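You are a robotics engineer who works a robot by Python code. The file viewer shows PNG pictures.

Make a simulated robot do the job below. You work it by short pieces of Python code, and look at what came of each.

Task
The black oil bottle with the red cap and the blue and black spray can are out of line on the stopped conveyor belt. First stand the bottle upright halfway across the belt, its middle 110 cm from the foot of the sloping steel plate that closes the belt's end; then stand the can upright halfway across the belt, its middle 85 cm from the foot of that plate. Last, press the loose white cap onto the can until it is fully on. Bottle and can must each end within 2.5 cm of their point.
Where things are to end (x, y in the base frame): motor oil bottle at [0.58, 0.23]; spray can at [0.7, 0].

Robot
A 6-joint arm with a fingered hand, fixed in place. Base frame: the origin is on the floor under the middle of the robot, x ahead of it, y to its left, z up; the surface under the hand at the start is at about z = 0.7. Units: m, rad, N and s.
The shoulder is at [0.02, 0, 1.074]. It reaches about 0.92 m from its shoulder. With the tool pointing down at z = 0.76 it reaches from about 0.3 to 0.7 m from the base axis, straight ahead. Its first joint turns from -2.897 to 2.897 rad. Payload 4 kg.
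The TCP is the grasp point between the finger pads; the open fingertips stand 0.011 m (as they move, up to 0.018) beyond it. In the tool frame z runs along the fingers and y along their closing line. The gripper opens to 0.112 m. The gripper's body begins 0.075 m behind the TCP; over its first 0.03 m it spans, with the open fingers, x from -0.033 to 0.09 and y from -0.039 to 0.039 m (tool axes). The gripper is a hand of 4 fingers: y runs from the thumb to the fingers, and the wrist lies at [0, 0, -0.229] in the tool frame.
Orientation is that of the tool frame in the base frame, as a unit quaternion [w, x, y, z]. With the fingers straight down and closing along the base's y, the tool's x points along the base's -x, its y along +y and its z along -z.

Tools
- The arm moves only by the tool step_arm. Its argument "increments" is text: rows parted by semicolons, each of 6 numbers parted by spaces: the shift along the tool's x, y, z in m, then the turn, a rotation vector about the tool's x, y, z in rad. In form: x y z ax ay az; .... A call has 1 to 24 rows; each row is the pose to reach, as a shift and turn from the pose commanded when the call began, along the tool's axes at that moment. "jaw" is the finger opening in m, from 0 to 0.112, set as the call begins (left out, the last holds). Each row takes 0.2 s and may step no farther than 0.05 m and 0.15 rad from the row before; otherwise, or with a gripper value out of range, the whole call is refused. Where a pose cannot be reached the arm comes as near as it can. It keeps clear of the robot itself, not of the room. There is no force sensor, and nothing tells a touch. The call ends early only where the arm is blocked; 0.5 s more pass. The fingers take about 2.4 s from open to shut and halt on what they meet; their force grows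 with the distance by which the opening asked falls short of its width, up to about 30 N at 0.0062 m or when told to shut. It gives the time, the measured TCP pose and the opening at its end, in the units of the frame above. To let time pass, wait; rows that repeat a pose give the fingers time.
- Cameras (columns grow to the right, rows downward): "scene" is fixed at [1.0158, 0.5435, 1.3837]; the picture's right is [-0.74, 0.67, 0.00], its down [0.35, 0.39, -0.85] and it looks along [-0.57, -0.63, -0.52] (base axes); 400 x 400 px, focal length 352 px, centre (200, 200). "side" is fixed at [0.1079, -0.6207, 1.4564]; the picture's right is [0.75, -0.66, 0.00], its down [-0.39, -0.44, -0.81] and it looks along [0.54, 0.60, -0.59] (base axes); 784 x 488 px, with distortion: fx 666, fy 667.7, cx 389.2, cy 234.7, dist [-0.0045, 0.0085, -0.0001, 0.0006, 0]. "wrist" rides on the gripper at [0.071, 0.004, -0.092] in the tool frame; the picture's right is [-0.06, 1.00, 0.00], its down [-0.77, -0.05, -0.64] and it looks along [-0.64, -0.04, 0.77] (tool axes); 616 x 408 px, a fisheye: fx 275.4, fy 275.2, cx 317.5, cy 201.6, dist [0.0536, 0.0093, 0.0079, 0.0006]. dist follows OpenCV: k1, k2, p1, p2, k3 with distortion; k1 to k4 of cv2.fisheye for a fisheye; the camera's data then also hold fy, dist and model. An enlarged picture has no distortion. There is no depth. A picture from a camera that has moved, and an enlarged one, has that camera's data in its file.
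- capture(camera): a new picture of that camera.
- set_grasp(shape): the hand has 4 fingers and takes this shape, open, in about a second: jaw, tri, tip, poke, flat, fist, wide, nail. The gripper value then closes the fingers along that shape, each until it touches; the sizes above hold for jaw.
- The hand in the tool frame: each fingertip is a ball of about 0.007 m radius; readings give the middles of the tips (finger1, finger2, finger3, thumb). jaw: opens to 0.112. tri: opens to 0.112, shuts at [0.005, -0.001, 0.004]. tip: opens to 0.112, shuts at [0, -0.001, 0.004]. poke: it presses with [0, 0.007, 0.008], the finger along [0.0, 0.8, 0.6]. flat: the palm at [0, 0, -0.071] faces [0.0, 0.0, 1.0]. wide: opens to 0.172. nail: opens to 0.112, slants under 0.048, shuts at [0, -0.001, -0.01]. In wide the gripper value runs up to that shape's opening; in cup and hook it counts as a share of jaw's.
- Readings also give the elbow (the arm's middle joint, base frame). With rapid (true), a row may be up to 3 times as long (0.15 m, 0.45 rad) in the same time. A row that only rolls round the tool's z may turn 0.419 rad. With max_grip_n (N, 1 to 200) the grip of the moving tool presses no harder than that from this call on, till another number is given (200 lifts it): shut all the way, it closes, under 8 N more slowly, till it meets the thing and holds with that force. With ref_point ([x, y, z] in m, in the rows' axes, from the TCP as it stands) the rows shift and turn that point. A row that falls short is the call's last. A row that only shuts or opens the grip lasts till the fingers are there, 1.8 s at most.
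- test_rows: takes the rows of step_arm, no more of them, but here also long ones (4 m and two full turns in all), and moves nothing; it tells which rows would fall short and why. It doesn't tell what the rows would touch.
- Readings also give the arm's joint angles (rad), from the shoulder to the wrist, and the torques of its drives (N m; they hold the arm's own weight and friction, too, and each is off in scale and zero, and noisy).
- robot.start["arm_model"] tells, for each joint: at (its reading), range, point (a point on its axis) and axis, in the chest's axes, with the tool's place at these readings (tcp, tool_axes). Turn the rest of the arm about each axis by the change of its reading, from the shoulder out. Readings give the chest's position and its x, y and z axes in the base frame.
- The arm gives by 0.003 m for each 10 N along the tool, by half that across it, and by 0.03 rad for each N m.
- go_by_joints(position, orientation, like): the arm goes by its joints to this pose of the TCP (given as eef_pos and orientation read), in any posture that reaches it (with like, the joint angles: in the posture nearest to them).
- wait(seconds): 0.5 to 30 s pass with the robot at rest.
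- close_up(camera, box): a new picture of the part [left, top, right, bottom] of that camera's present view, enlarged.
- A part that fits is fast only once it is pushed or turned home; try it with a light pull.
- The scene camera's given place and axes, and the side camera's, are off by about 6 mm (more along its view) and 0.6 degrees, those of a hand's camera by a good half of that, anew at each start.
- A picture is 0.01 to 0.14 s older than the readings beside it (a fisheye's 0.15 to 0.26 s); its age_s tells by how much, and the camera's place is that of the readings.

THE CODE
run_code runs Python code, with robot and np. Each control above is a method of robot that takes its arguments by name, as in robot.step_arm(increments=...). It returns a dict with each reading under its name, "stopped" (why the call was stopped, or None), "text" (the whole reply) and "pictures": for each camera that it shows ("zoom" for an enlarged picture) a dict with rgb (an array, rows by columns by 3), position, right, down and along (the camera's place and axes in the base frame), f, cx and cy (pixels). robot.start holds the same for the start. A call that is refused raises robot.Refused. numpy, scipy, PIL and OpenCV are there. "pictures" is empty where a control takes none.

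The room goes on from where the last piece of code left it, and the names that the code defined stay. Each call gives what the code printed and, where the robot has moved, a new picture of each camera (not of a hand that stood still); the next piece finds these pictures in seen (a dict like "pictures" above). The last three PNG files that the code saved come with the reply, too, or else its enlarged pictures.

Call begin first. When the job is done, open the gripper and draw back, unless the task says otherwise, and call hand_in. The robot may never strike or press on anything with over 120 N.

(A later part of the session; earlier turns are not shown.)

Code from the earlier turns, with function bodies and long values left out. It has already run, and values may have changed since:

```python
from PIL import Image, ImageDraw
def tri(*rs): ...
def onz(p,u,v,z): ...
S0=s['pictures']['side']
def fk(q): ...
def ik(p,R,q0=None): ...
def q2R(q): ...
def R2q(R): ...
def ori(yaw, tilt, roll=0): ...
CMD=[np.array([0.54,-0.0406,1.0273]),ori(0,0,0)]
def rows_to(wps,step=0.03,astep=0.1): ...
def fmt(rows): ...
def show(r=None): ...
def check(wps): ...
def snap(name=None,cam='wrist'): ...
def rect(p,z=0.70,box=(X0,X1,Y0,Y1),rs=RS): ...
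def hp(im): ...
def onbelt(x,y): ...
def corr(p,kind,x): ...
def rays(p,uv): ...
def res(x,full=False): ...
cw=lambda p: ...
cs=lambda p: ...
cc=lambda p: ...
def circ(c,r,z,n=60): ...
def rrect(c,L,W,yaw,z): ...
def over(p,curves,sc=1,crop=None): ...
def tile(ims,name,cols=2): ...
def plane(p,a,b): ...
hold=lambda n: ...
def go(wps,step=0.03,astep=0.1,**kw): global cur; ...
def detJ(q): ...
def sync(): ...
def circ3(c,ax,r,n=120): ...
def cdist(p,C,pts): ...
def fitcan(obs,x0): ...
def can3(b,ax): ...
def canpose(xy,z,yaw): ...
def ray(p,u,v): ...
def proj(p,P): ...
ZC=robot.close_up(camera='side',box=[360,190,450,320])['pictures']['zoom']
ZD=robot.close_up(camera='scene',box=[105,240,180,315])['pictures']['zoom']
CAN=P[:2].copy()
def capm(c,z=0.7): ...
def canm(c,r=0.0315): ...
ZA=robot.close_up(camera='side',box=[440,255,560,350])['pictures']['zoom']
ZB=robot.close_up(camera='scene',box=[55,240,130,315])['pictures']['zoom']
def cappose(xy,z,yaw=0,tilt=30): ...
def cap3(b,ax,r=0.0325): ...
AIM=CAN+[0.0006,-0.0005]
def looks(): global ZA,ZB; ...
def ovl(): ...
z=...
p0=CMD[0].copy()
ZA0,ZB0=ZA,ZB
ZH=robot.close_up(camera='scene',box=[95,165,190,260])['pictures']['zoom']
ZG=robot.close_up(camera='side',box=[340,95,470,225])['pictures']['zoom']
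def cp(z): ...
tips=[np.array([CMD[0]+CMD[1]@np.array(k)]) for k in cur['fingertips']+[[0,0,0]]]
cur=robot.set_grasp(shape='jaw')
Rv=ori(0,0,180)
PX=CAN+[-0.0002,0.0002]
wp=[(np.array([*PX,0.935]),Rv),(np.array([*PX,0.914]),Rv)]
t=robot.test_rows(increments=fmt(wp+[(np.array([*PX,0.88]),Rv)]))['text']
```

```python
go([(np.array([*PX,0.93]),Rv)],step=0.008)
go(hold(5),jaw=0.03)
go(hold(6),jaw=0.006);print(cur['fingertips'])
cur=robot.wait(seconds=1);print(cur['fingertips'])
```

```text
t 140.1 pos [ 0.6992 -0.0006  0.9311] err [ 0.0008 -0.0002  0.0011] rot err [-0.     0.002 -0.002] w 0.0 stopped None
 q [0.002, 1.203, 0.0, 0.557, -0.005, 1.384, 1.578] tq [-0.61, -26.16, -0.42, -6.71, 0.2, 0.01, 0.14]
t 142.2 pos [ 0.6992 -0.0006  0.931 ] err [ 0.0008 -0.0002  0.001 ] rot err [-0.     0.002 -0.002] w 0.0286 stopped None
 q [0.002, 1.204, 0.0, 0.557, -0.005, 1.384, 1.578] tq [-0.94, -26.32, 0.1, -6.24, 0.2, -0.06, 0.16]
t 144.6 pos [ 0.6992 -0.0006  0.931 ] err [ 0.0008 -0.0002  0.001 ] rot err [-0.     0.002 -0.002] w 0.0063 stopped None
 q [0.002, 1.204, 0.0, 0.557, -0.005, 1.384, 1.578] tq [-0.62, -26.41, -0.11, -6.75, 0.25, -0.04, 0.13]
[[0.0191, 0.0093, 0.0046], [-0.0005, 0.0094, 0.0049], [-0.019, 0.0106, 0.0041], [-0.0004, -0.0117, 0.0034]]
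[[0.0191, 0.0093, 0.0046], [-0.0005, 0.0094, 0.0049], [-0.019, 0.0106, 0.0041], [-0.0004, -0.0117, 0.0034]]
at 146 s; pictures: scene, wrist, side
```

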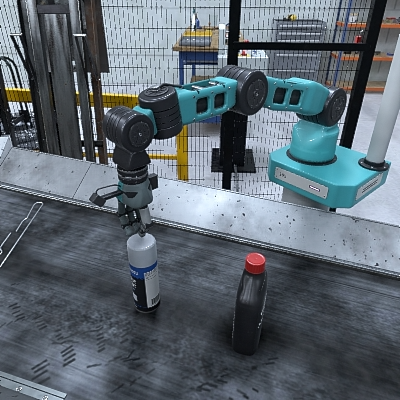

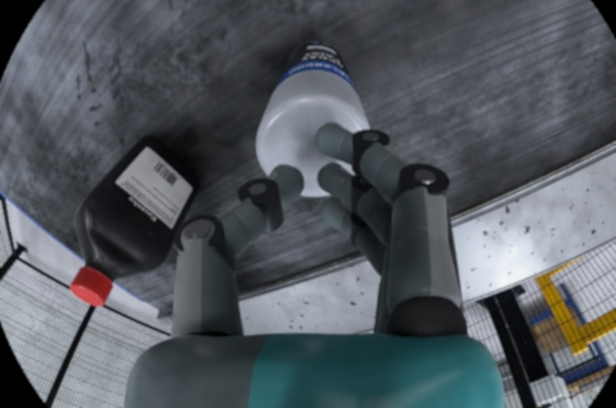

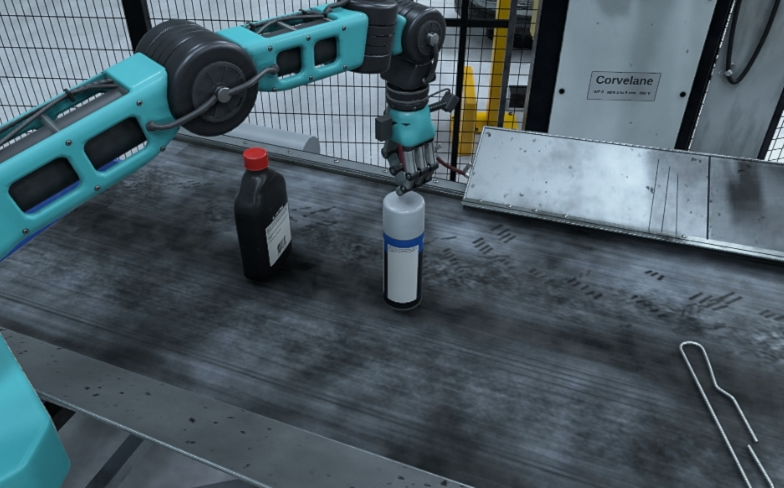

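```python
PX=CAN+[-0.0002,0.004]
def rim():
    looks();o=[]
    for Z,c,r0,r1 in ((ZA,385,330,440),(ZB,197,265,320)):
        a=Z['rgb'][r0:r1,c-4:c+5].astype(float).mean(1);bl=(a[:,2]-a[:,0])/(a.sum(1)+1)
        th=(bl.max()+bl[:5].mean())/2;i=np.where(bl>th)[0];o.append((int(i[0]+r0),int(i[-1]+r0)))
    return o
go([(np.array([*PX,0.913]),Rv)],step=0.005)
T0=np.mean([cur['joint torques'][1],-26.2]);print(rim())
for z in (0.909,0.907,0.905,0.903,0.901,0.899):
    go([(np.array([*PX,z]),Rv)],step=0.002)
    F=(cur['joint torques'][1]-T0)/0.68
    print('  z',z,'F',round(F,1),rim(),cur['fingertips'])
    if F>20: break
tile([over(cs(ZA),cp(0.8463),2,[200,0,600,488]),over(cc(ZB),cp(0.8463),2)],'ov.png')
```

```text
t 146.7 pos [0.699  0.0017 0.9125] err [ 0.0006 -0.0017 -0.0005] rot err [-0.     0.002 -0.002] w 0.0063 stopped None
 q [-0.002, 1.215, 0.0, 0.588, -0.003, 1.34, 1.58] tq [-0.81, -26.99, 0.08, -6.4, 0.18, -0.09, 0.18]
[(360, 405), (287, 319)]
t 147.5 pos [0.6981 0.0027 0.9102] err [-0.0003 -0.0007  0.0012] rot err [-0.     0.002 -0.002] w 0.0064 stopped None
 q [-0.003, 1.218, 0.0, 0.592, -0.002, 1.333, 1.578] tq [-1.35, -24.37, -0.2, -5.22, 0.22, -0.15, 0.1]
  z 0.909 F 3.3 [(360, 405), (287, 319)] [[0.0191, 0.0093, 0.0046], [-0.0006, 0.0084, 0.0041], [-0.019, 0.0106, 0.0041], [-0.0004, -0.0117, 0.0034]]
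t 148.0 pos [0.6982 0.0027 0.9101] err [-0.0002 -0.0007  0.0031] rot err [-0.     0.002 -0.002] w 0.0066 stopped None
 q [-0.003, 1.216, 0.0, 0.593, 0.0, 1.332, 1.578] tq [-0.89, -21.7, -0.34, -4.32, 0.07, -0.22, 0.21]
  z 0.907 F 7.2 [(360, 404), (288, 319)] [[0.0191, 0.0093, 0.0046], [0.0001, 0.0099, 0.0039], [-0.019, 0.0106, 0.0041], [-0.0004, -0.0117, 0.0034]]
t 148.3 pos [0.6983 0.0028 0.9101] err [-0.0001 -0.0006  0.0051] rot err [ 0.002  0.002 -0.002] w 0.0063 stopped None
 q [-0.003, 1.216, 0.0, 0.593, -0.005, 1.332, 1.581] tq [-0.51, -19.59, -0.25, -3.93, 0.12, -0.39, 0.2]
  z 0.905 F 10.3 [(360, 404), (288, 319)] [[0.0191, 0.0093, 0.0046], [0.0001, 0.0099, 0.0039], [-0.019, 0.0106, 0.0041], [-0.0003, -0.0093, 0.002]]
t 149.0 pos [0.6984 0.0026 0.91  ] err [-0.     -0.0008  0.007 ] rot err [ 0.002 -0.002 -0.002] w 0.0067 stopped None
 q [-0.002, 1.218, 0.0, 0.593, -0.009, 1.33, 1.585] tq [-0.7, -17.72, -0.24, -3.14, 0.18, -0.47, 0.14]
  z 0.903 F 13.1 [(360, 404), (288, 319)] [[0.0191, 0.0093, 0.0046], [0.0001, 0.0099, 0.0039], [-0.019, 0.0106, 0.0041], [0.0002, -0.011, 0.0036]]
t 149.5 pos [0.6995 0.0034 0.9096] err [0.0011 0.     0.0086] rot err [ 0.002 -0.002 -0.002] w 0.0052 stopped None
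 q [-0.003, 1.222, 0.0, 0.583, -0.005, 1.335, 1.581] tq [-1.29, -14.99, -0.04, -2.04, -0.05, -0.72, 0.25]
  z 0.901 F 17.1 [(358, 402), (289, 319)] [[0.0188, 0.0091, 0.0042], [0.0001, 0.0099, 0.0039], [-0.0196, 0.0098, 0.0039], [0.0002, -0.011, 0.0036]]
t 150.0 pos [0.6991 0.0034 0.9095] err [0.0007 0.     0.0105] rot err [ 0.002 -0.004 -0.002] w 0.005 stopped None
 q [-0.003, 1.216, 0.0, 0.595, -0.005, 1.328, 1.583] tq [-1.94, -13.02, -0.39, -0.52, 0.16, -0.51, 0.16]
  z 0.899 F 20.0 [(359, 403), (289, 319)] [[0.0188, 0.0091, 0.0042], [0.0001, 0.0099, 0.0039], [-0.0196, 0.0098, 0.0039], [0.0002, -0.011, 0.0036]]
at 150 s; pictures: scene, wrist, side, ov.png
```

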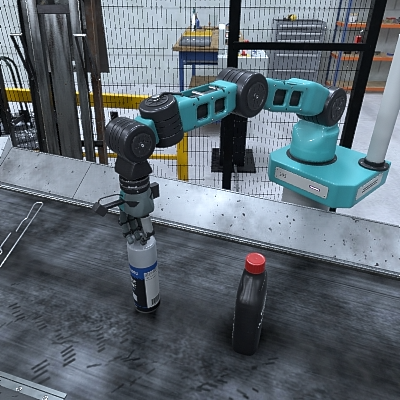

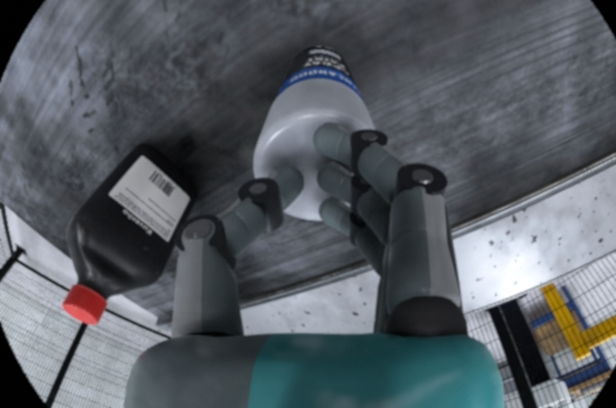

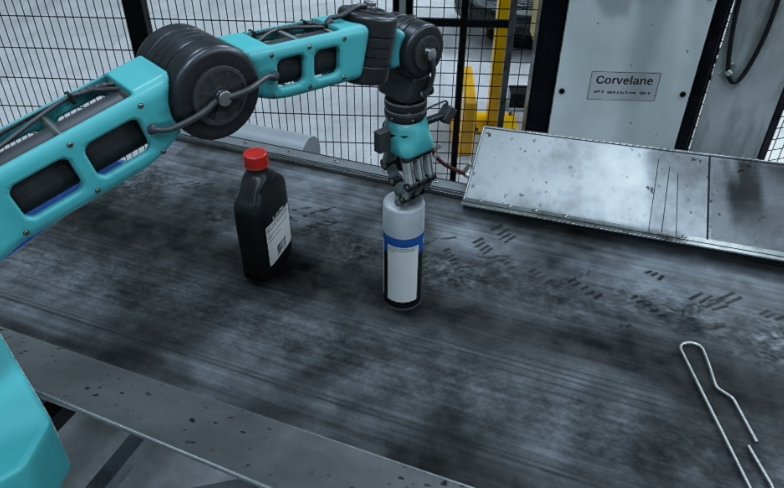

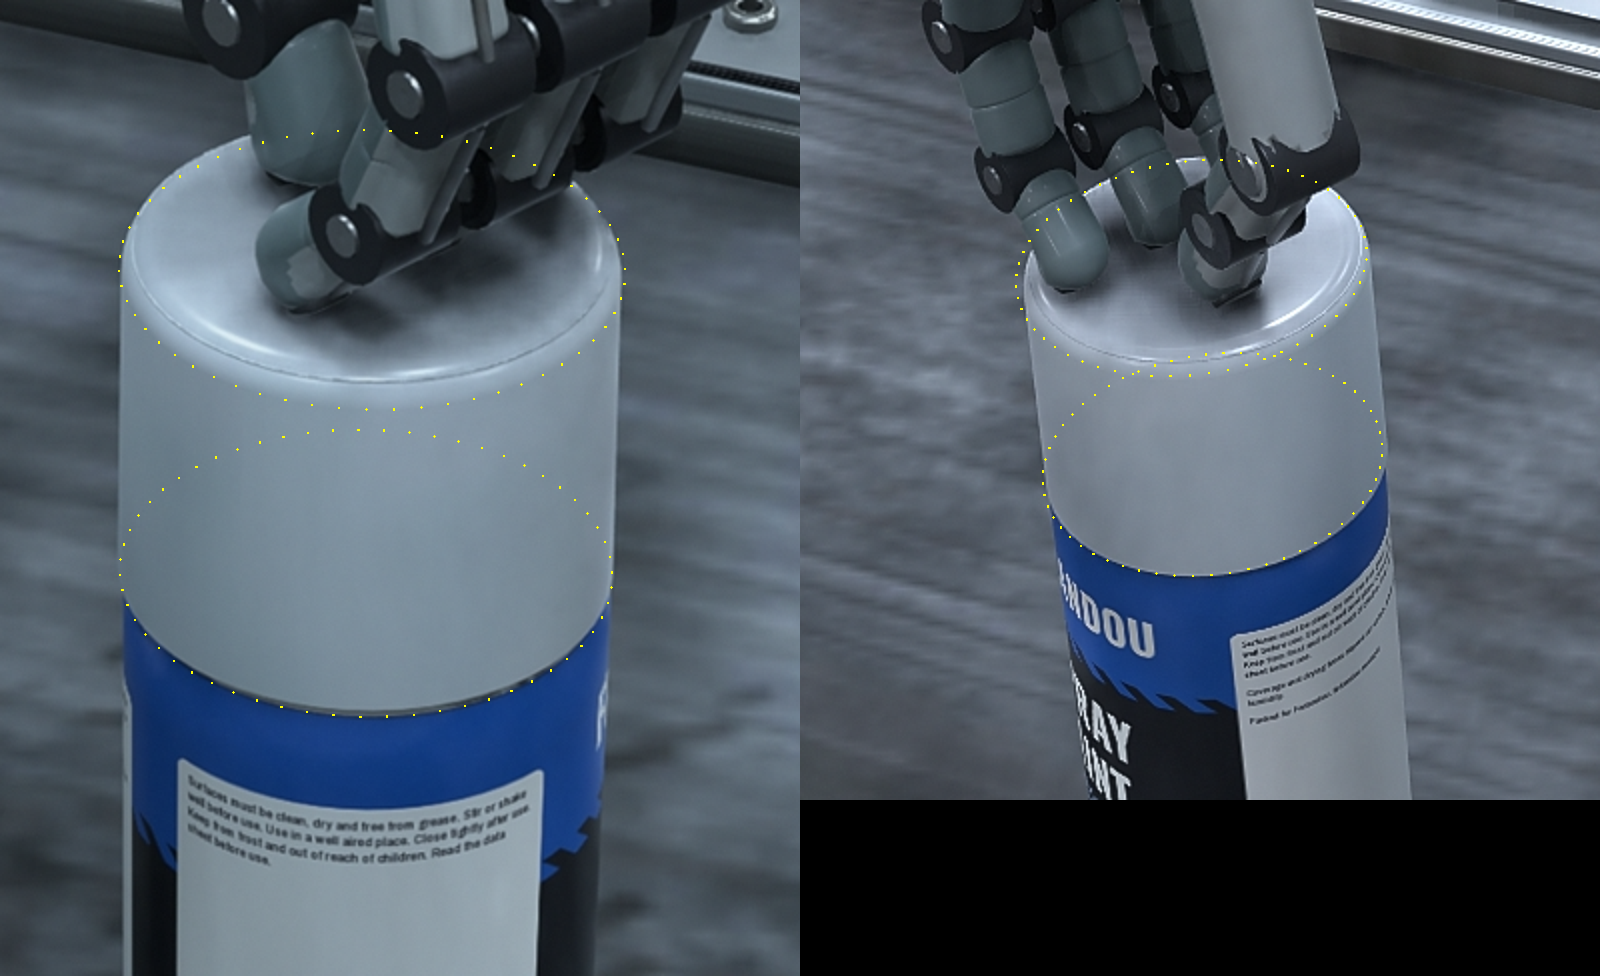

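```python
for z in (0.897,0.895,0.893,0.891,0.889,0.887):
    go([(np.array([*PX,z]),Rv)],step=0.002)
    F=(cur['joint torques'][1]-T0)/0.68;rr=rim()
    print('  z',z,'F',round(F,1),rr,cur['fingertips'])
    if F>40 or rr[0][1]-rr[0][0]<40 or abs(rr[0][1]-404)>8: break
tile([over(cs(ZA),cp(0.8463),2,[200,0,600,488]),over(cc(ZB),cp(0.8463),2)],'ov.png')
```

```text
t 150.7 pos [0.6993 0.0029 0.9091] err [ 0.0009 -0.0005  0.0121] rot err [ 0.002 -0.004 -0.002] w 0.0076 stopped None
 q [-0.002, 1.22, 0.0, 0.59, -0.005, 1.33, 1.581] tq [-1.5, -11.03, -0.22, 0.57, 0.01, -0.77, 0.27]
  z 0.897 F 22.9 [(358, 403), (289, 319)] [[0.0194, 0.0099, 0.0043], [-0.0005, 0.0088, 0.0037], [-0.0196, 0.0098, 0.0039], [0.0002, -0.011, 0.0036]]
t 151.4 pos [0.6994 0.0031 0.9091] err [ 0.001  -0.0003  0.0141] rot err [ 0.    -0.006 -0.002] w 0.0075 stopped None
 q [-0.002, 1.216, 0.0, 0.597, -0.007, 1.323, 1.583] tq [-2.14, -7.67, -0.54, 1.0, 0.08, -0.69, 0.15]
  z 0.895 F 27.8 [(358, 403), (289, 319)] [[0.0194, 0.0099, 0.0043], [-0.0005, 0.0088, 0.0037], [-0.0196, 0.0098, 0.0039], [0.0002, -0.011, 0.0036]]
t 152.1 pos [0.6997 0.0036 0.9096] err [0.0013 0.0002 0.0166] rot err [ 0.004 -0.01  -0.004] w 0.0047 stopped None
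 q [-0.002, 1.215, 0.0, 0.599, -0.012, 1.319, 1.587] tq [-1.57, -5.46, -0.2, 2.53, 0.14, -0.87, 0.14]
  z 0.893 F 31.1 [(358, 402), (289, 319)] [[0.0192, 0.0102, 0.0052], [0.0005, 0.0097, 0.0039], [-0.019, 0.0103, 0.0043], [0.0001, -0.0102, 0.0028]]
t 152.6 pos [0.6995 0.0032 0.9092] err [ 0.0011 -0.0002  0.0182] rot err [ 0.002 -0.01  -0.004] w 0.0066 stopped None
 q [-0.003, 1.213, 0.0, 0.606, -0.005, 1.314, 1.583] tq [-3.36, -3.18, 0.01, 3.25, -0.1, -0.67, 0.16]
  z 0.891 F 34.4 [(358, 402), (290, 319)] [[0.0188, 0.0086, 0.0034], [0.0, 0.0091, 0.0047], [-0.0184, 0.0097, 0.0038], [0.0004, -0.0107, 0.0033]]
t 153.5 pos [0.6995 0.0034 0.9093] err [0.0011 0.     0.0203] rot err [ 0.002 -0.01  -0.004] w 0.0052 stopped None
 q [-0.002, 1.216, 0.0, 0.597, -0.01, 1.321, 1.585] tq [-2.22, 0.42, -0.2, 4.82, 0.11, -1.07, 0.13]
  z 0.889 F 39.7 [(358, 402), (289, 319)] [[0.0188, 0.0086, 0.0034], [0.0005, 0.0097, 0.0043], [-0.0184, 0.0097, 0.0038], [0.0004, -0.0107, 0.0033]]
t 154.2 pos [0.6994 0.0034 0.9093] err [0.001  0.     0.0223] rot err [ 0.004 -0.008 -0.002] w 0.0058 stopped None
 q [-0.002, 1.22, 0.0, 0.59, -0.01, 1.326, 1.585] tq [-1.44, 3.27, -0.17, 5.87, 0.03, -0.85, 0.31]
  z 0.887 F 43.9 [(358, 403), (289, 319)] [[0.0189, 0.0099, 0.003], [0.0005, 0.0097, 0.0043], [-0.0184, 0.0097, 0.0038], [0.0004, -0.0107, 0.0033]]
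at 154 s; pictures: scene, wrist, side, ov.png
```

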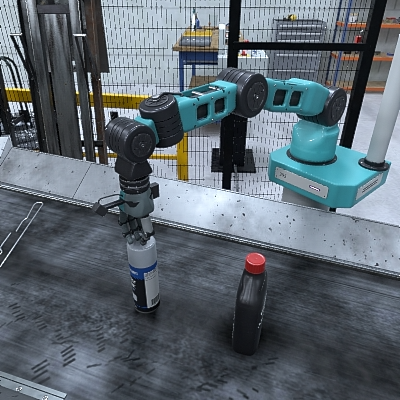

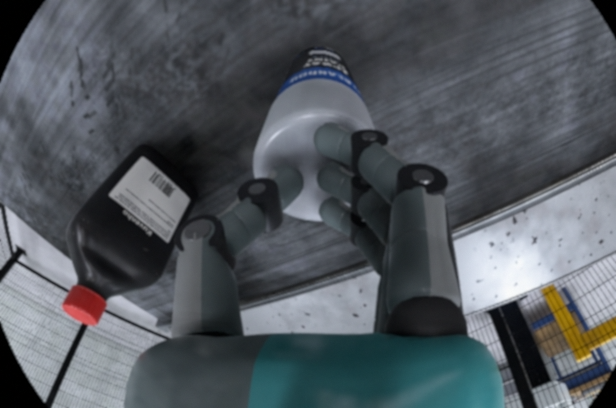

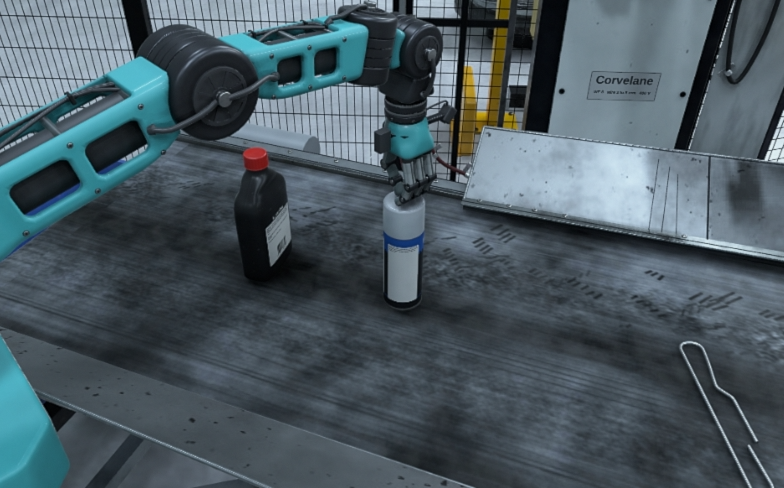

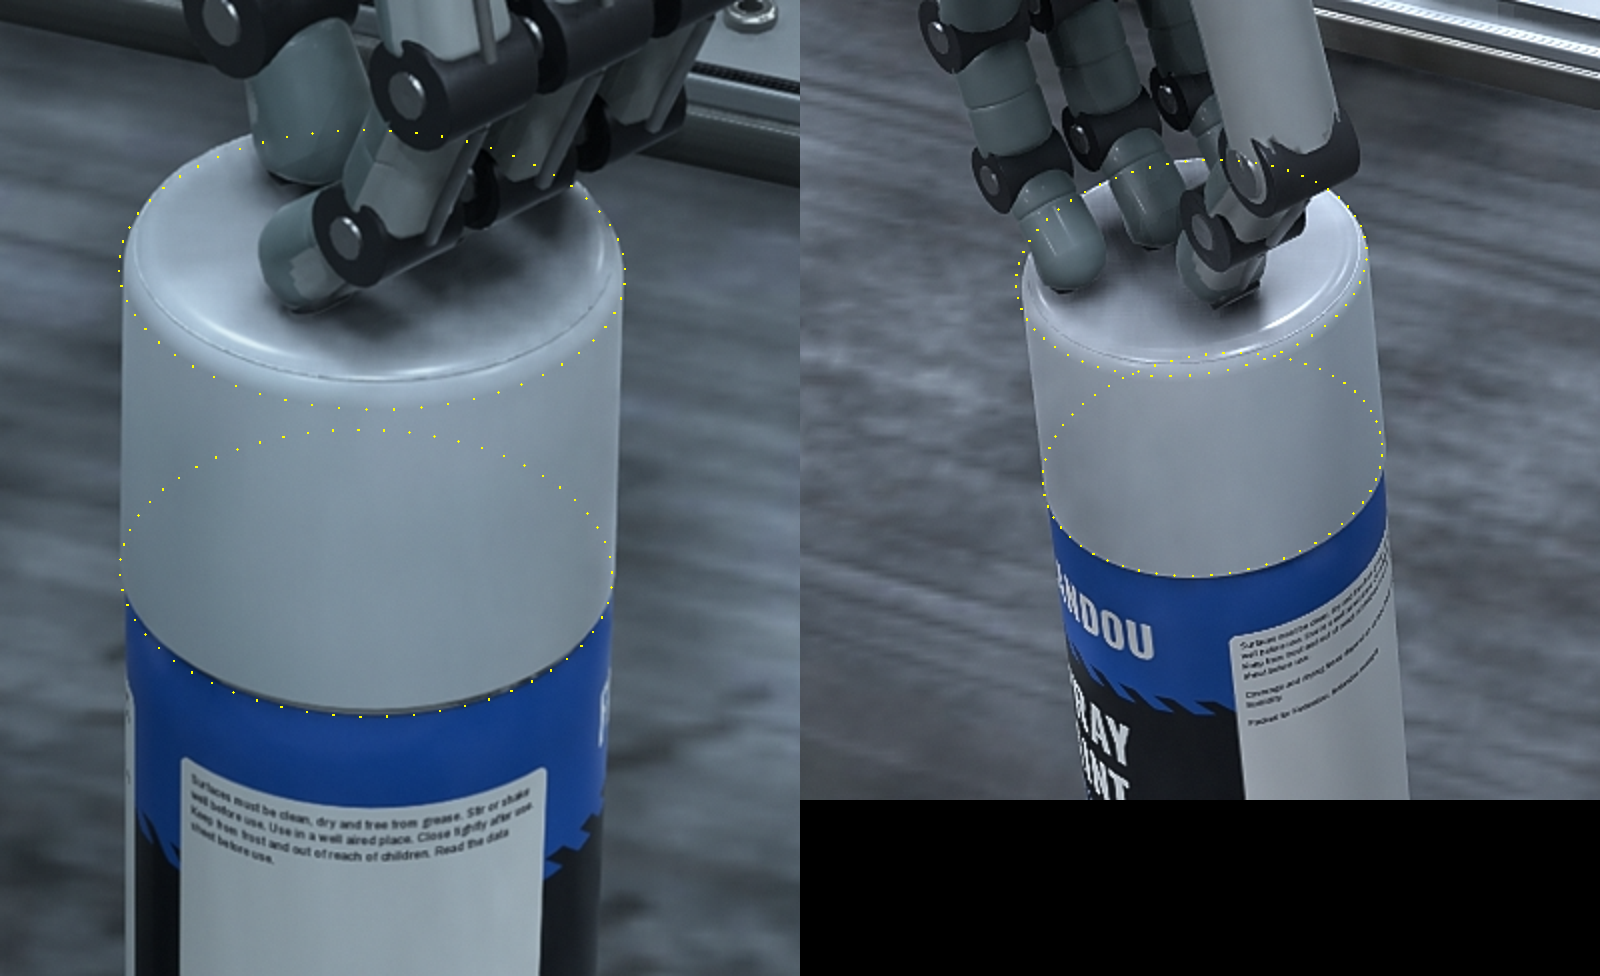

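```python
go([(np.array([*PX,0.912]),Rv)],step=0.003)
go([(np.array([0.69,0,0.95]),ori(0,8,180))],step=0.01,astep=0.04)
print(rim())
tile([over(cs(ZA0),[],2,[200,250,600,450]),over(cs(ZA),[],2,[200,250,600,450]),over(cc(ZB0),[],3,[100,200,320,340]),over(cc(ZB),[],3,[100,200,320,340]),over(cs(ZC),[],4,[290,60,490,220]),over(cc(ZD),[],4,[110,20,310,180])],'ov.png')
```

```text
t 156.5 pos [0.6987 0.0033 0.9118] err [ 0.0003 -0.0001 -0.0002] rot err [-0.     0.002 -0.004] w 0.0057 stopped None
 q [-0.003, 1.211, 0.0, 0.599, -0.007, 1.333, 1.583] tq [0.04, -26.06, -0.02, -5.87, 0.24, -0.22, 0.23]
t 157.8 pos [ 0.6897 -0.0004  0.9493] err [-0.0003 -0.0004 -0.0007] rot err [ 0.0003  0.0016 -0.004 ] w 0.0053 stopped None
 q [0.0, 0.99, 0.0, 0.969, -0.002, 1.042, 1.576] tq [-0.65, -25.1, -0.39, -6.61, 0.26, -0.12, 0.16]
[(358, 402), (289, 319)]
at 158 s; pictures: scene, wrist, side, ov.png
```

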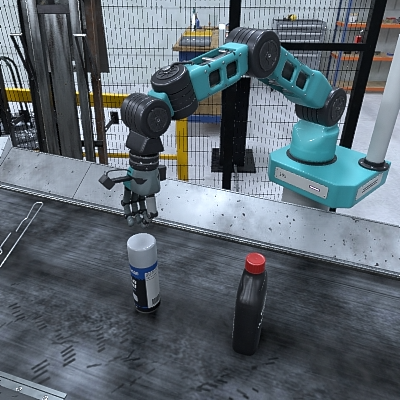

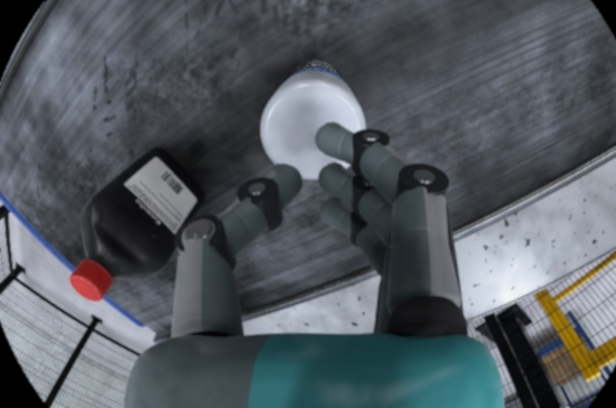

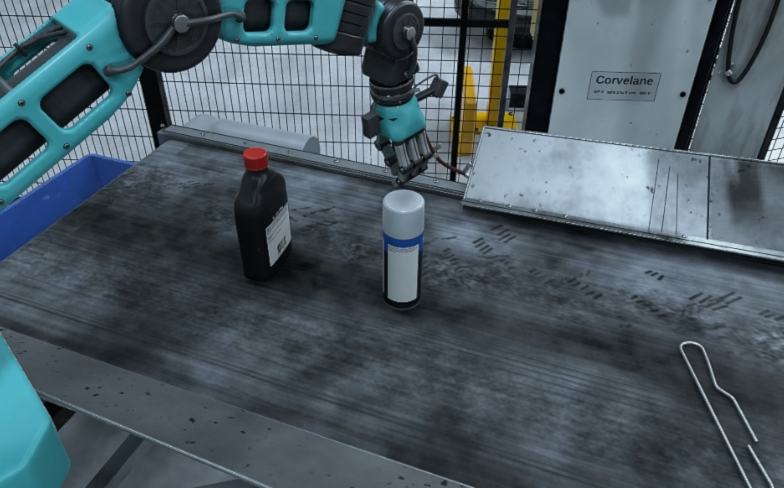

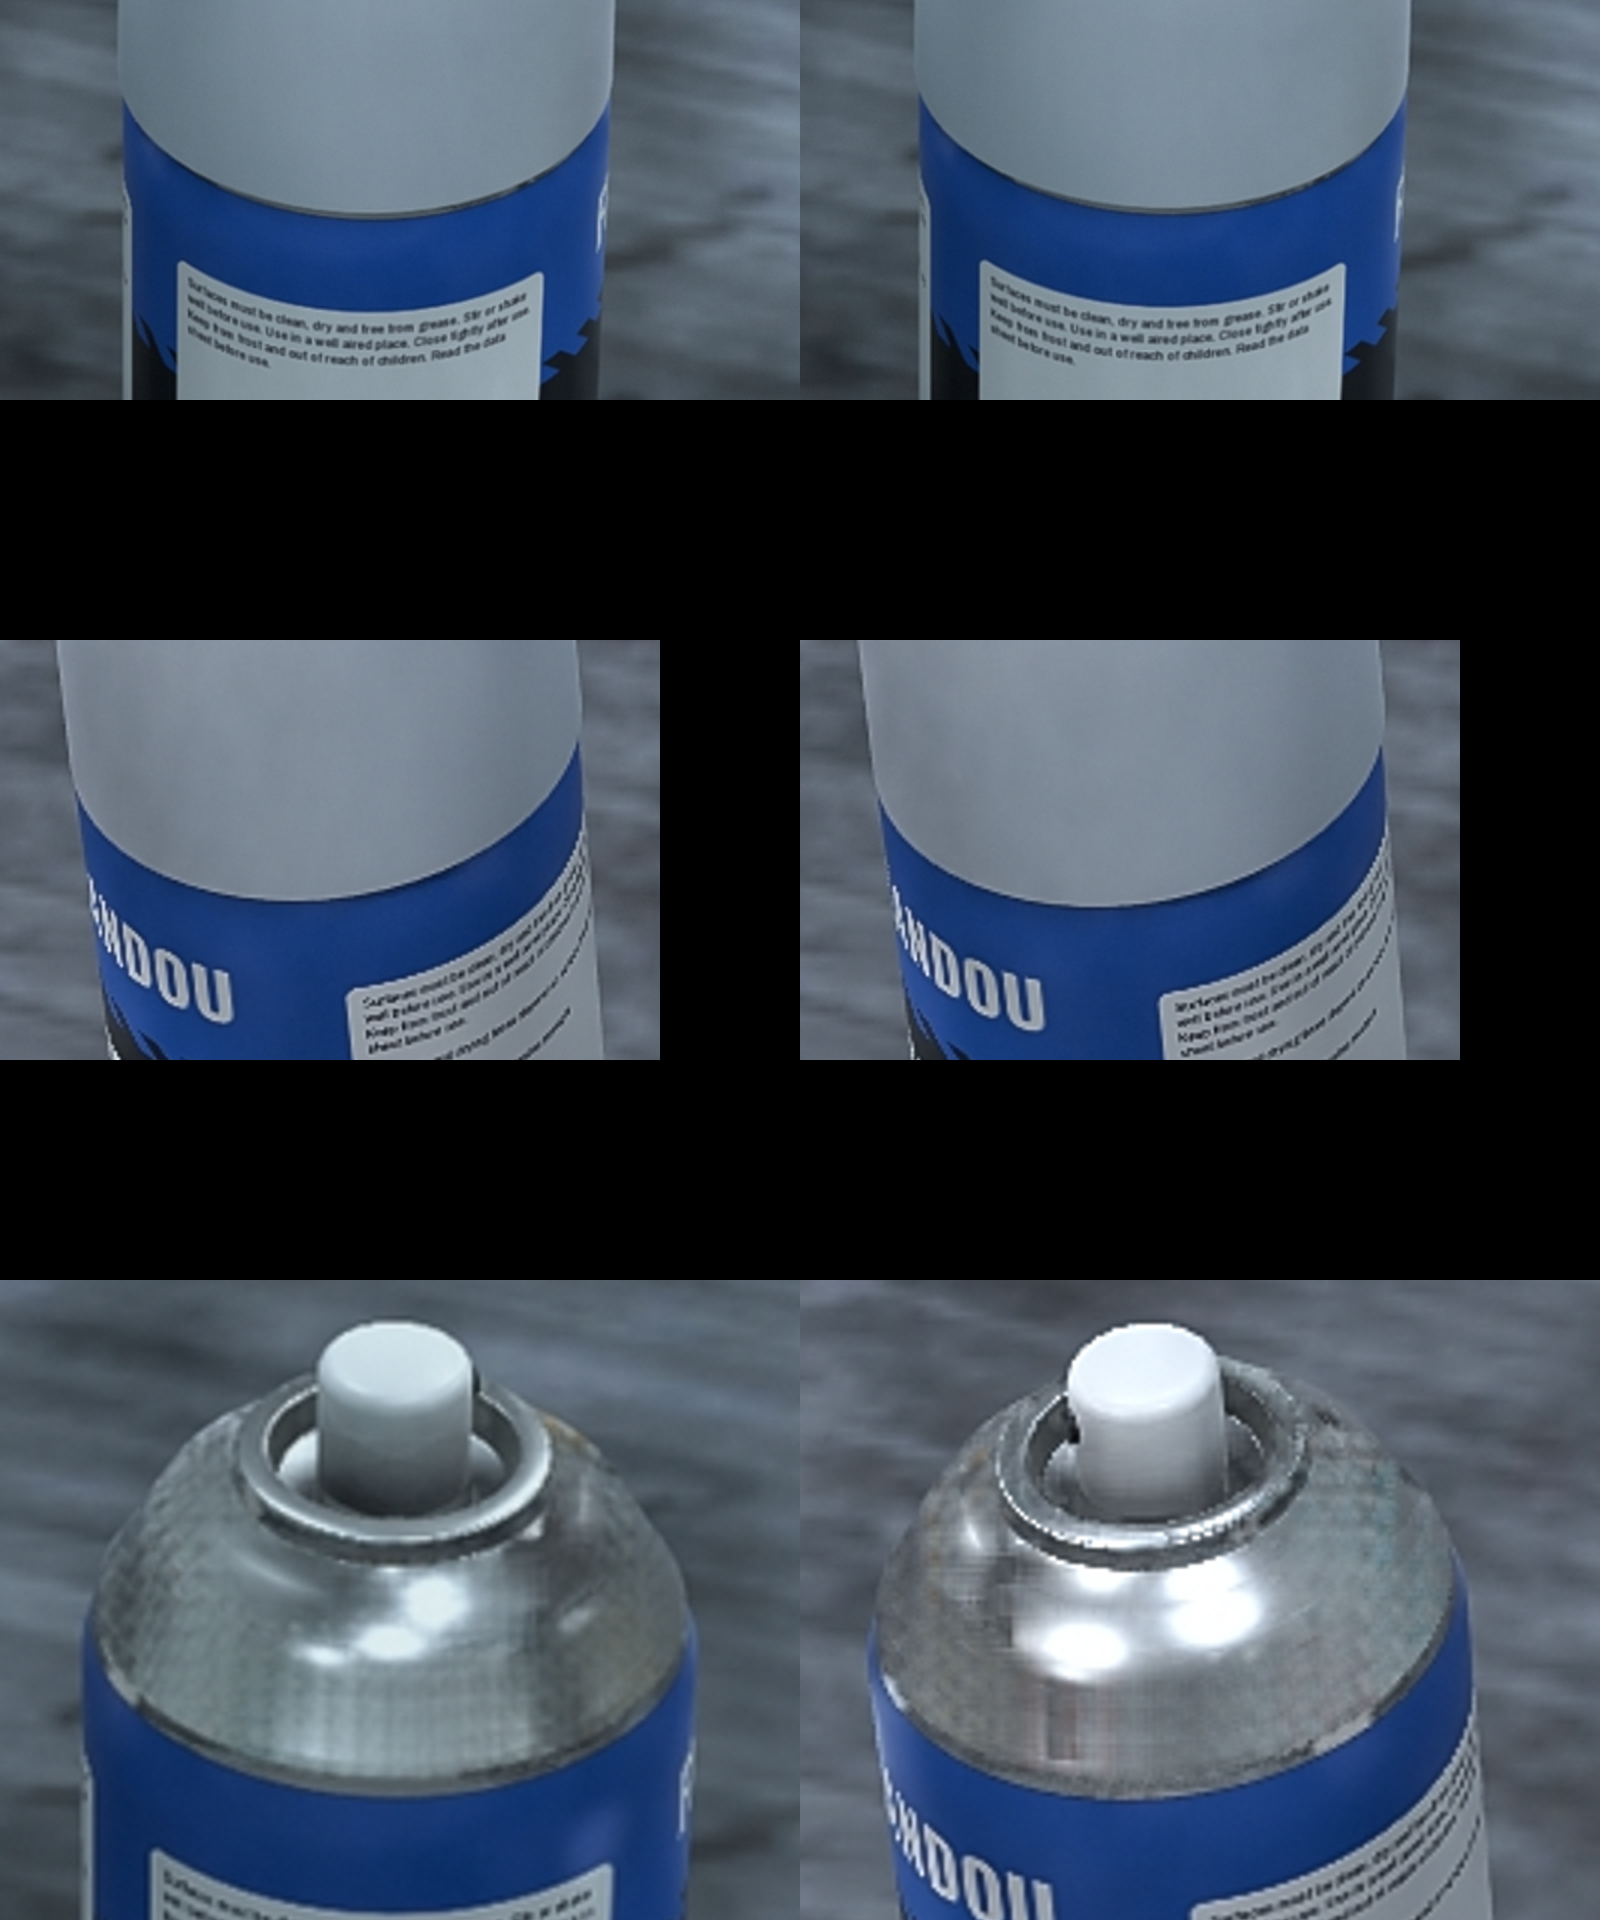

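```python
CAN2=CAN+[0.0007,0.0003]
go(hold(6),jaw=0.10)
cur=robot.set_grasp(shape='tip')
Rt=ori(0,15,180);Pt=np.array([*CAN2,0.876])-0.004*Rt[:,2]+[0,-0.0005,0]
wp=[(Pt+[0,0,0.05],Rt),(Pt,Rt)]
t=robot.test_rows(increments=fmt(wp))['text'];assert 'every row' in t
go(wp,step=0.01,astep=0.05,jaw=0.095)
go(hold(4),jaw=0.074)
go(hold(8),jaw=0.0,max_grip_n=8)
cur=robot.wait(seconds=1)
print(cur['fingertips'],rim());ims=[over(cc(ZB),[],2,[80,150,330,400])]
for dz in (0.002,0.004,0.006):
    go([(Pt+[0,0,dz],Rt)],step=0.001)
    print(dz,rim());ims.append(over(cc(ZB),[],2,[80,150,330,400]))
tile(ims,'ov.png')
```

```text
t 160.9 pos [ 0.6896 -0.0004  0.9493] err [-0.0004 -0.0004 -0.0007] rot err [ 0.0003  0.0016 -0.004 ] w 0.0998 stopped None
 q [0.0, 0.991, 0.0, 0.969, -0.002, 1.044, 1.576] tq [-0.67, -25.09, -0.31, -6.25, 0.28, -0.12, 0.21]
t 163.9 pos [ 0.7003 -0.0001  0.8793] err [ 0.002   0.0007 -0.0006] rot err [ 0.0025 -0.0011 -0.0037] w 0.0951 stopped None
 q [0.002, 1.026, 0.0, 1.159, -0.003, 0.695, 1.574] tq [-1.06, -24.8, 0.05, -5.86, 0.27, -0.3, 0.2]
t 165.9 pos [ 0.7003 -0.      0.8793] err [ 0.002   0.0008 -0.0006] rot err [ 0.0025 -0.0011 -0.0037] w 0.0747 stopped None
 q [0.002, 1.026, 0.0, 1.159, -0.003, 0.695, 1.574] tq [-0.75, -24.52, 0.12, -5.86, 0.2, -0.22, 0.15]
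t 169.0 pos [ 0.7003 -0.0001  0.8789] err [ 0.002   0.0007 -0.001 ] rot err [ 0.0005 -0.0011 -0.004 ] w 0.0647 stopped None
 q [0.002, 1.026, 0.0, 1.159, -0.002, 0.695, 1.574] tq [-1.26, -25.18, -0.15, -6.67, 0.1, -0.3, 0.19]
[[0.0191, 0.0666, 0.0027], [-0.0005, 0.036, 0.0033], [-0.0189, 0.0697, 0.0017], [-0.0004, -0.0389, 0.003]] [(357, 401), (290, 319)]
t 170.6 pos [ 0.7001 -0.0001  0.8796] err [ 0.0018  0.0007 -0.0023] rot err [ 0.0005 -0.0011 -0.004 ] w 0.0652 stopped None
 q [0.002, 1.026, 0.0, 1.157, -0.002, 0.696, 1.573] tq [-0.55, -27.68, -0.23, -7.35, 0.2, -0.45, 0.23]
0.002 [(357, 401), (289, 319)]
t 171.2 pos [ 0.7003 -0.0012  0.8827] err [ 0.002  -0.0004 -0.0012] rot err [ 0.0025 -0.0011 -0.0037] w 0.0652 stopped None
 q [0.003, 1.023, 0.0, 1.152, -0.003, 0.703, 1.574] tq [-0.74, -27.3, -0.5, -7.97, 0.15, -0.39, 0.13]
0.004 [(347, 391), (284, 319)]
t 172.5 pos [ 0.6995 -0.0001  0.8845] err [ 0.0012  0.0007 -0.0014] rot err [ 0.0025 -0.0011 -0.0037] w 0.0652 stopped None
 q [0.003, 1.019, 0.0, 1.154, -0.003, 0.707, 1.574] tq [0.09, -28.58, -0.32, -7.35, 0.19, -0.55, 0.16]
0.006 [(341, 385), (277, 319)]
at 173 s; pictures: scene, wrist, side, ov.png
```

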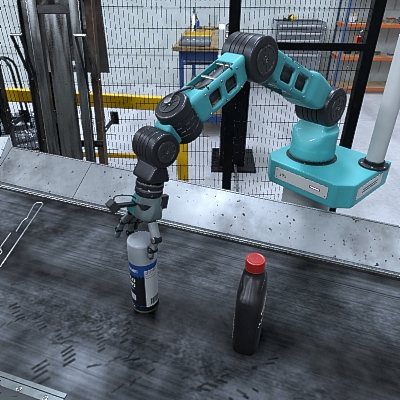

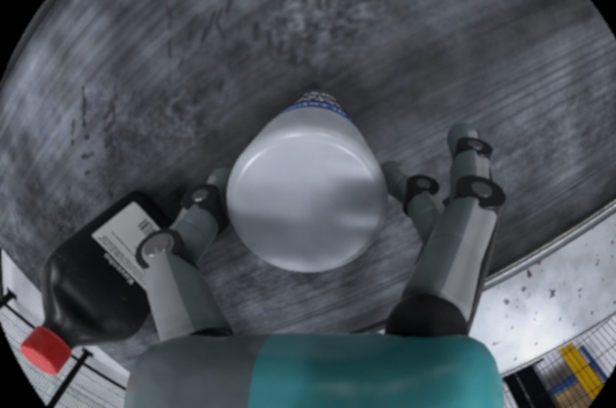

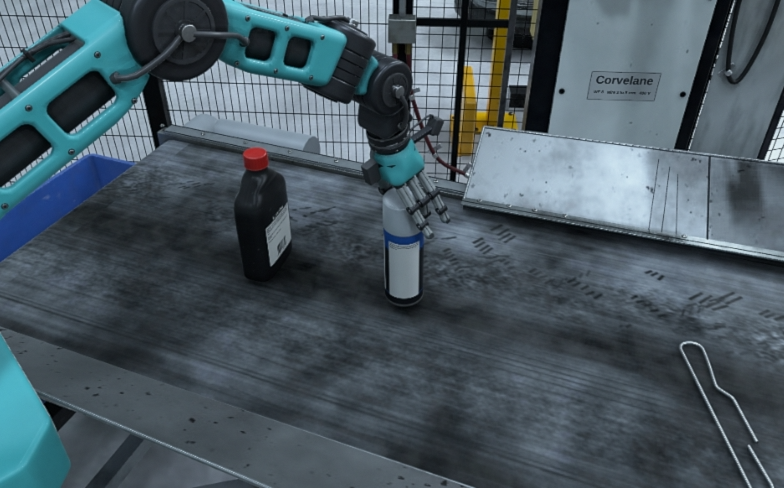

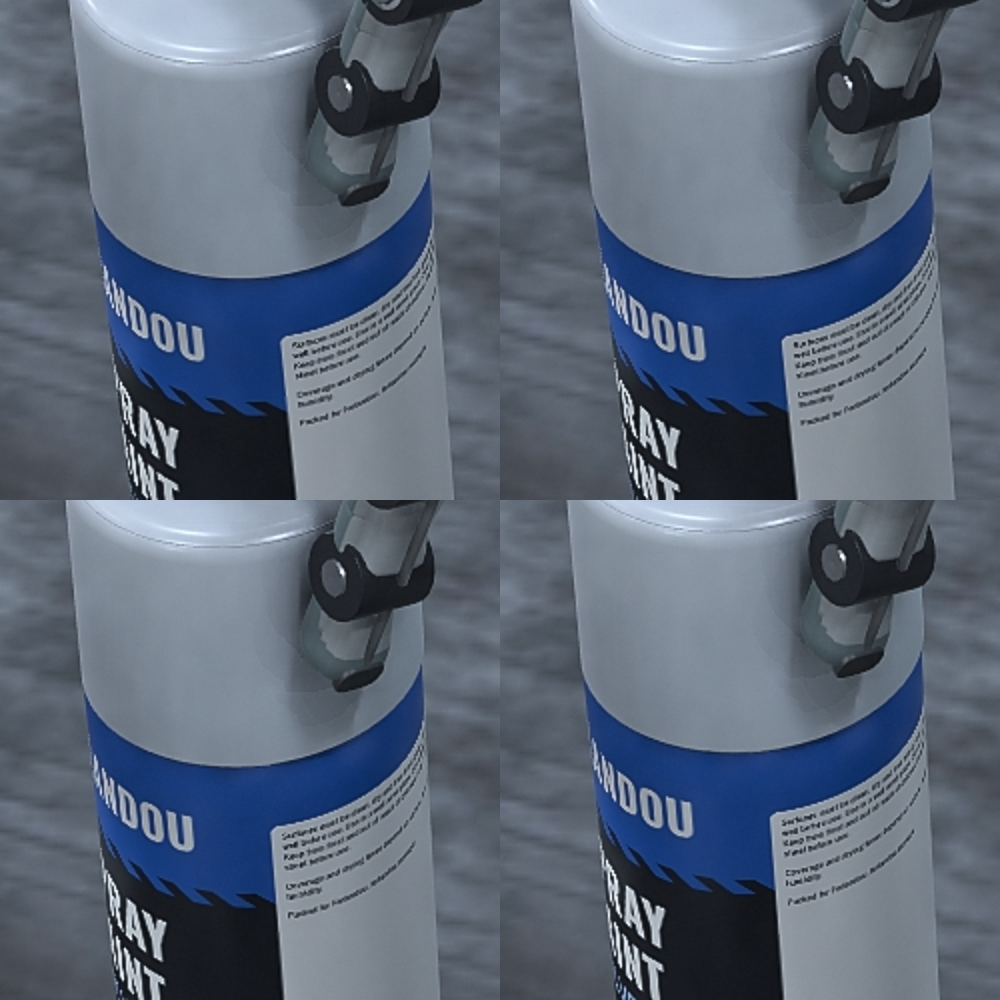

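```python
for dz in (0.003,0.001,0.0,-0.001):
    go([(Pt+[0,0,dz],Rt)],step=0.001)
print(rim())
go(hold(5),jaw=0.078)
go(hold(5),jaw=0.11)
cur=robot.wait(seconds=1)
go([(Pt+[-0.005,0,0.07],Rt)],step=0.012)
print(rim())
```

```text
t 173.6 pos [ 0.7    -0.0014  0.8834] err [ 0.0017 -0.0006  0.0005] rot err [ 0.0025 -0.0011 -0.0037] w 0.0652 stopped None
 q [0.003, 1.021, 0.0, 1.157, -0.003, 0.7, 1.573] tq [-0.72, -27.46, -0.06, -7.67, 0.22, -0.5, 0.13]
t 174.4 pos [0.6998 0.0001 0.8802] err [ 0.0015  0.0009 -0.0007] rot err [ 0.0025 -0.0011 -0.0037] w 0.0652 stopped None
 q [0.003, 1.025, 0.0, 1.159, -0.003, 0.695, 1.574] tq [-1.44, -27.02, -0.15, -6.92, 0.27, -0.48, 0.19]
t 174.9 pos [ 0.6995 -0.0003  0.88  ] err [0.0012 0.0005 0.0001] rot err [ 0.0025 -0.003  -0.0037] w 0.0652 stopped None
 q [0.003, 1.023, 0.0, 1.162, -0.003, 0.691, 1.573] tq [-0.39, -26.53, -0.04, -6.01, 0.22, -0.26, 0.24]
t 175.6 pos [ 0.6993 -0.0002  0.8795] err [0.001  0.0006 0.0006] rot err [ 0.0025 -0.003  -0.0037] w 0.065 stopped None
 q [0.002, 1.025, 0.0, 1.164, -0.003, 0.689, 1.574] tq [-0.51, -24.08, -0.38, -5.75, 0.27, 0.12, 0.17]
[(356, 400), (288, 319)]
t 177.5 pos [ 0.6984 -0.0001  0.879 ] err [0.0001 0.0007 0.0001] rot err [ 0.0025 -0.0011 -0.0037] w 0.0782 stopped None
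 q [0.002, 1.026, 0.0, 1.162, -0.003, 0.691, 1.574] tq [-0.28, -24.95, -0.12, -6.39, 0.25, -0.26, 0.16]
t 179.5 pos [ 0.6984 -0.0002  0.879 ] err [0.0001 0.0006 0.0001] rot err [ 0.0025 -0.0011 -0.0037] w 0.1109 stopped None
 q [0.002, 1.026, 0.0, 1.162, -0.003, 0.691, 1.574] tq [-0.46, -24.95, -0.08, -5.95, 0.19, -0.27, 0.13]
t 182.2 pos [ 0.6931 -0.0003  0.9478] err [-0.0002  0.0005 -0.0021] rot err [ 0.0025 -0.003  -0.0037] w 0.1109 stopped None
 q [0.0, 0.92, 0.0, 1.148, -0.003, 0.812, 1.576] tq [-0.56, -24.05, -0.38, -6.61, 0.24, -0.25, 0.11]
[(351, 395), (295, 319)]
at 182 s; pictures: scene, wrist, side, 275_zoom.png, 280_zoom.png, 281_zoom.png
```

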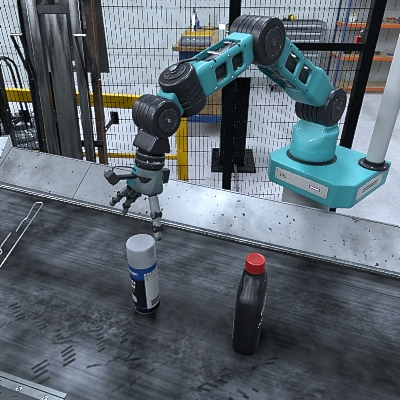

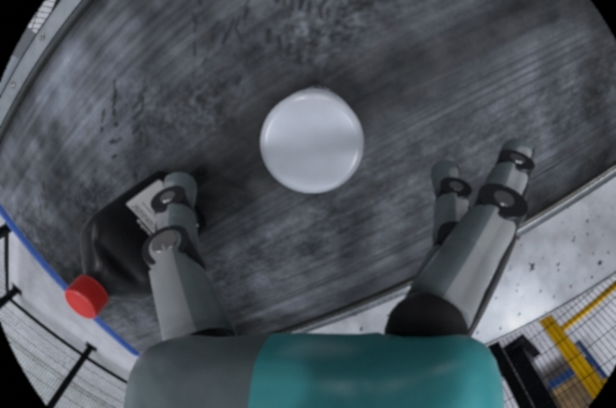

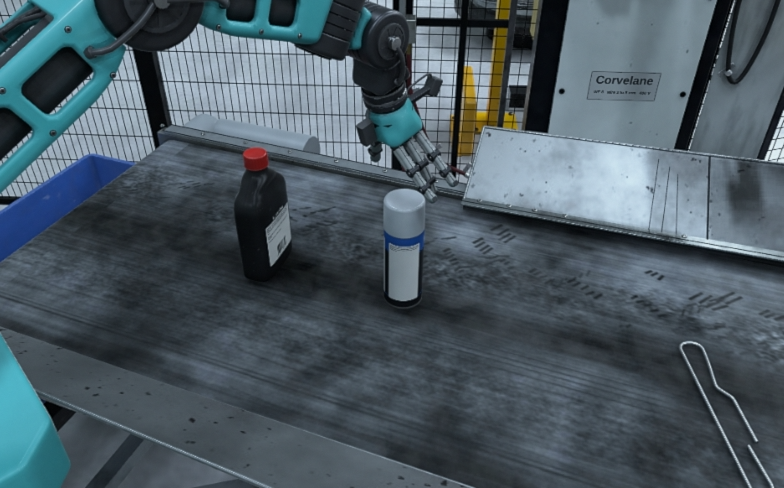

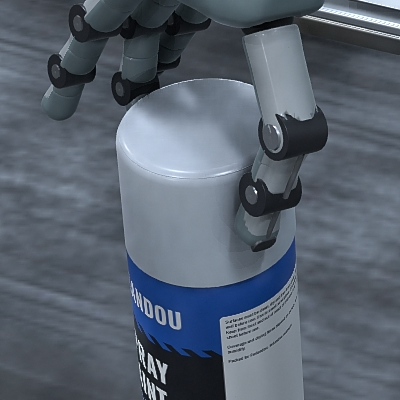

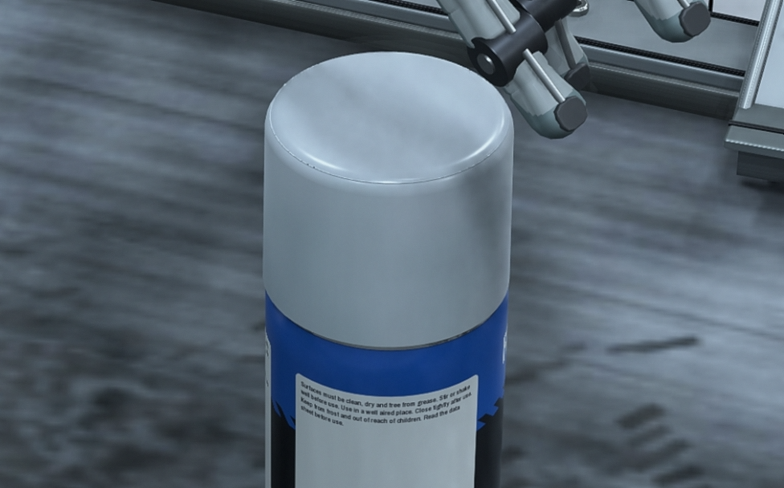

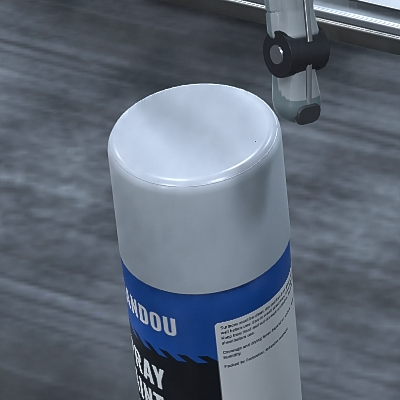

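```python
wp=[(np.array([0.62,-0.03,1.04]),ori(-3,20,180)),(np.array([0.56,-0.05,1.07]),ori(-5,20,180))]
t=robot.test_rows(increments=fmt(wp))['text'];assert 'every row' in t
go(wp,step=0.025)
cur=robot.set_grasp(shape='jaw');go(hold(3),jaw=0.112)
cur=robot.wait(seconds=3)
ZA=robot.close_up(camera='side',box=[215,135,455,320])['pictures']['zoom']
ZB=robot.close_up(camera='scene',box=[115,215,285,365])['pictures']['zoom']
SF=snap(cam='side');CF=snap(cam='scene')
def redtop(Z):
    a=Z['rgb'].astype(int);m=(a[...,0]>1.8*a[...,1])&(a[...,0]>80);v,u=np.nonzero(m);return u.mean(),v.mean()
B,e=tri(ray(cs(ZA),*redtop(ZA)),ray(cc(ZB),*redtop(ZB)));print('bottle cap',B,e)
c=[0.703,0.002]
cv_=[circ(c,0.0323,0.7),circ(c,0.033,0.8463),circ(c,0.030,0.897),circ(B,0.019,0.926),rrect(B,0.104,0.054,28,0.7)]
tile([over(cs(ZA),cv_),over(cc(ZB),cv_,2),Image.fromarray(S0['rgb'][320:,640:]).resize((432,504)),Image.fromarray(SF['rgb'][320:,640:]).resize((432,504))],'ov.png')
```

```text
t 184.3 pos [ 0.5591 -0.049   1.0679] err [-0.0009  0.001  -0.0021] rot err [0.0013 0.0029 0.0001] w 0.1109 stopped None
 q [0.091, 0.414, 0.0, 1.73, -0.002, 0.653, 1.567] tq [-1.17, -15.59, -0.17, -6.4, 0.27, -0.26, 0.15]
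t 185.8 pos [ 0.5591 -0.0489  1.0677] err [-0.0009  0.0011 -0.0023] rot err [0.0013 0.0029 0.0001] w 0.1119 stopped None
 q [0.091, 0.414, 0.0, 1.731, -0.002, 0.651, 1.567] tq [-0.27, -16.66, -0.29, -6.47, 0.22, -0.31, 0.21]
bottle cap [0.5851 0.2306 0.9151] [0.0021, 0.0021]
at 189 s; pictures: scene, wrist, side, ov.png
```

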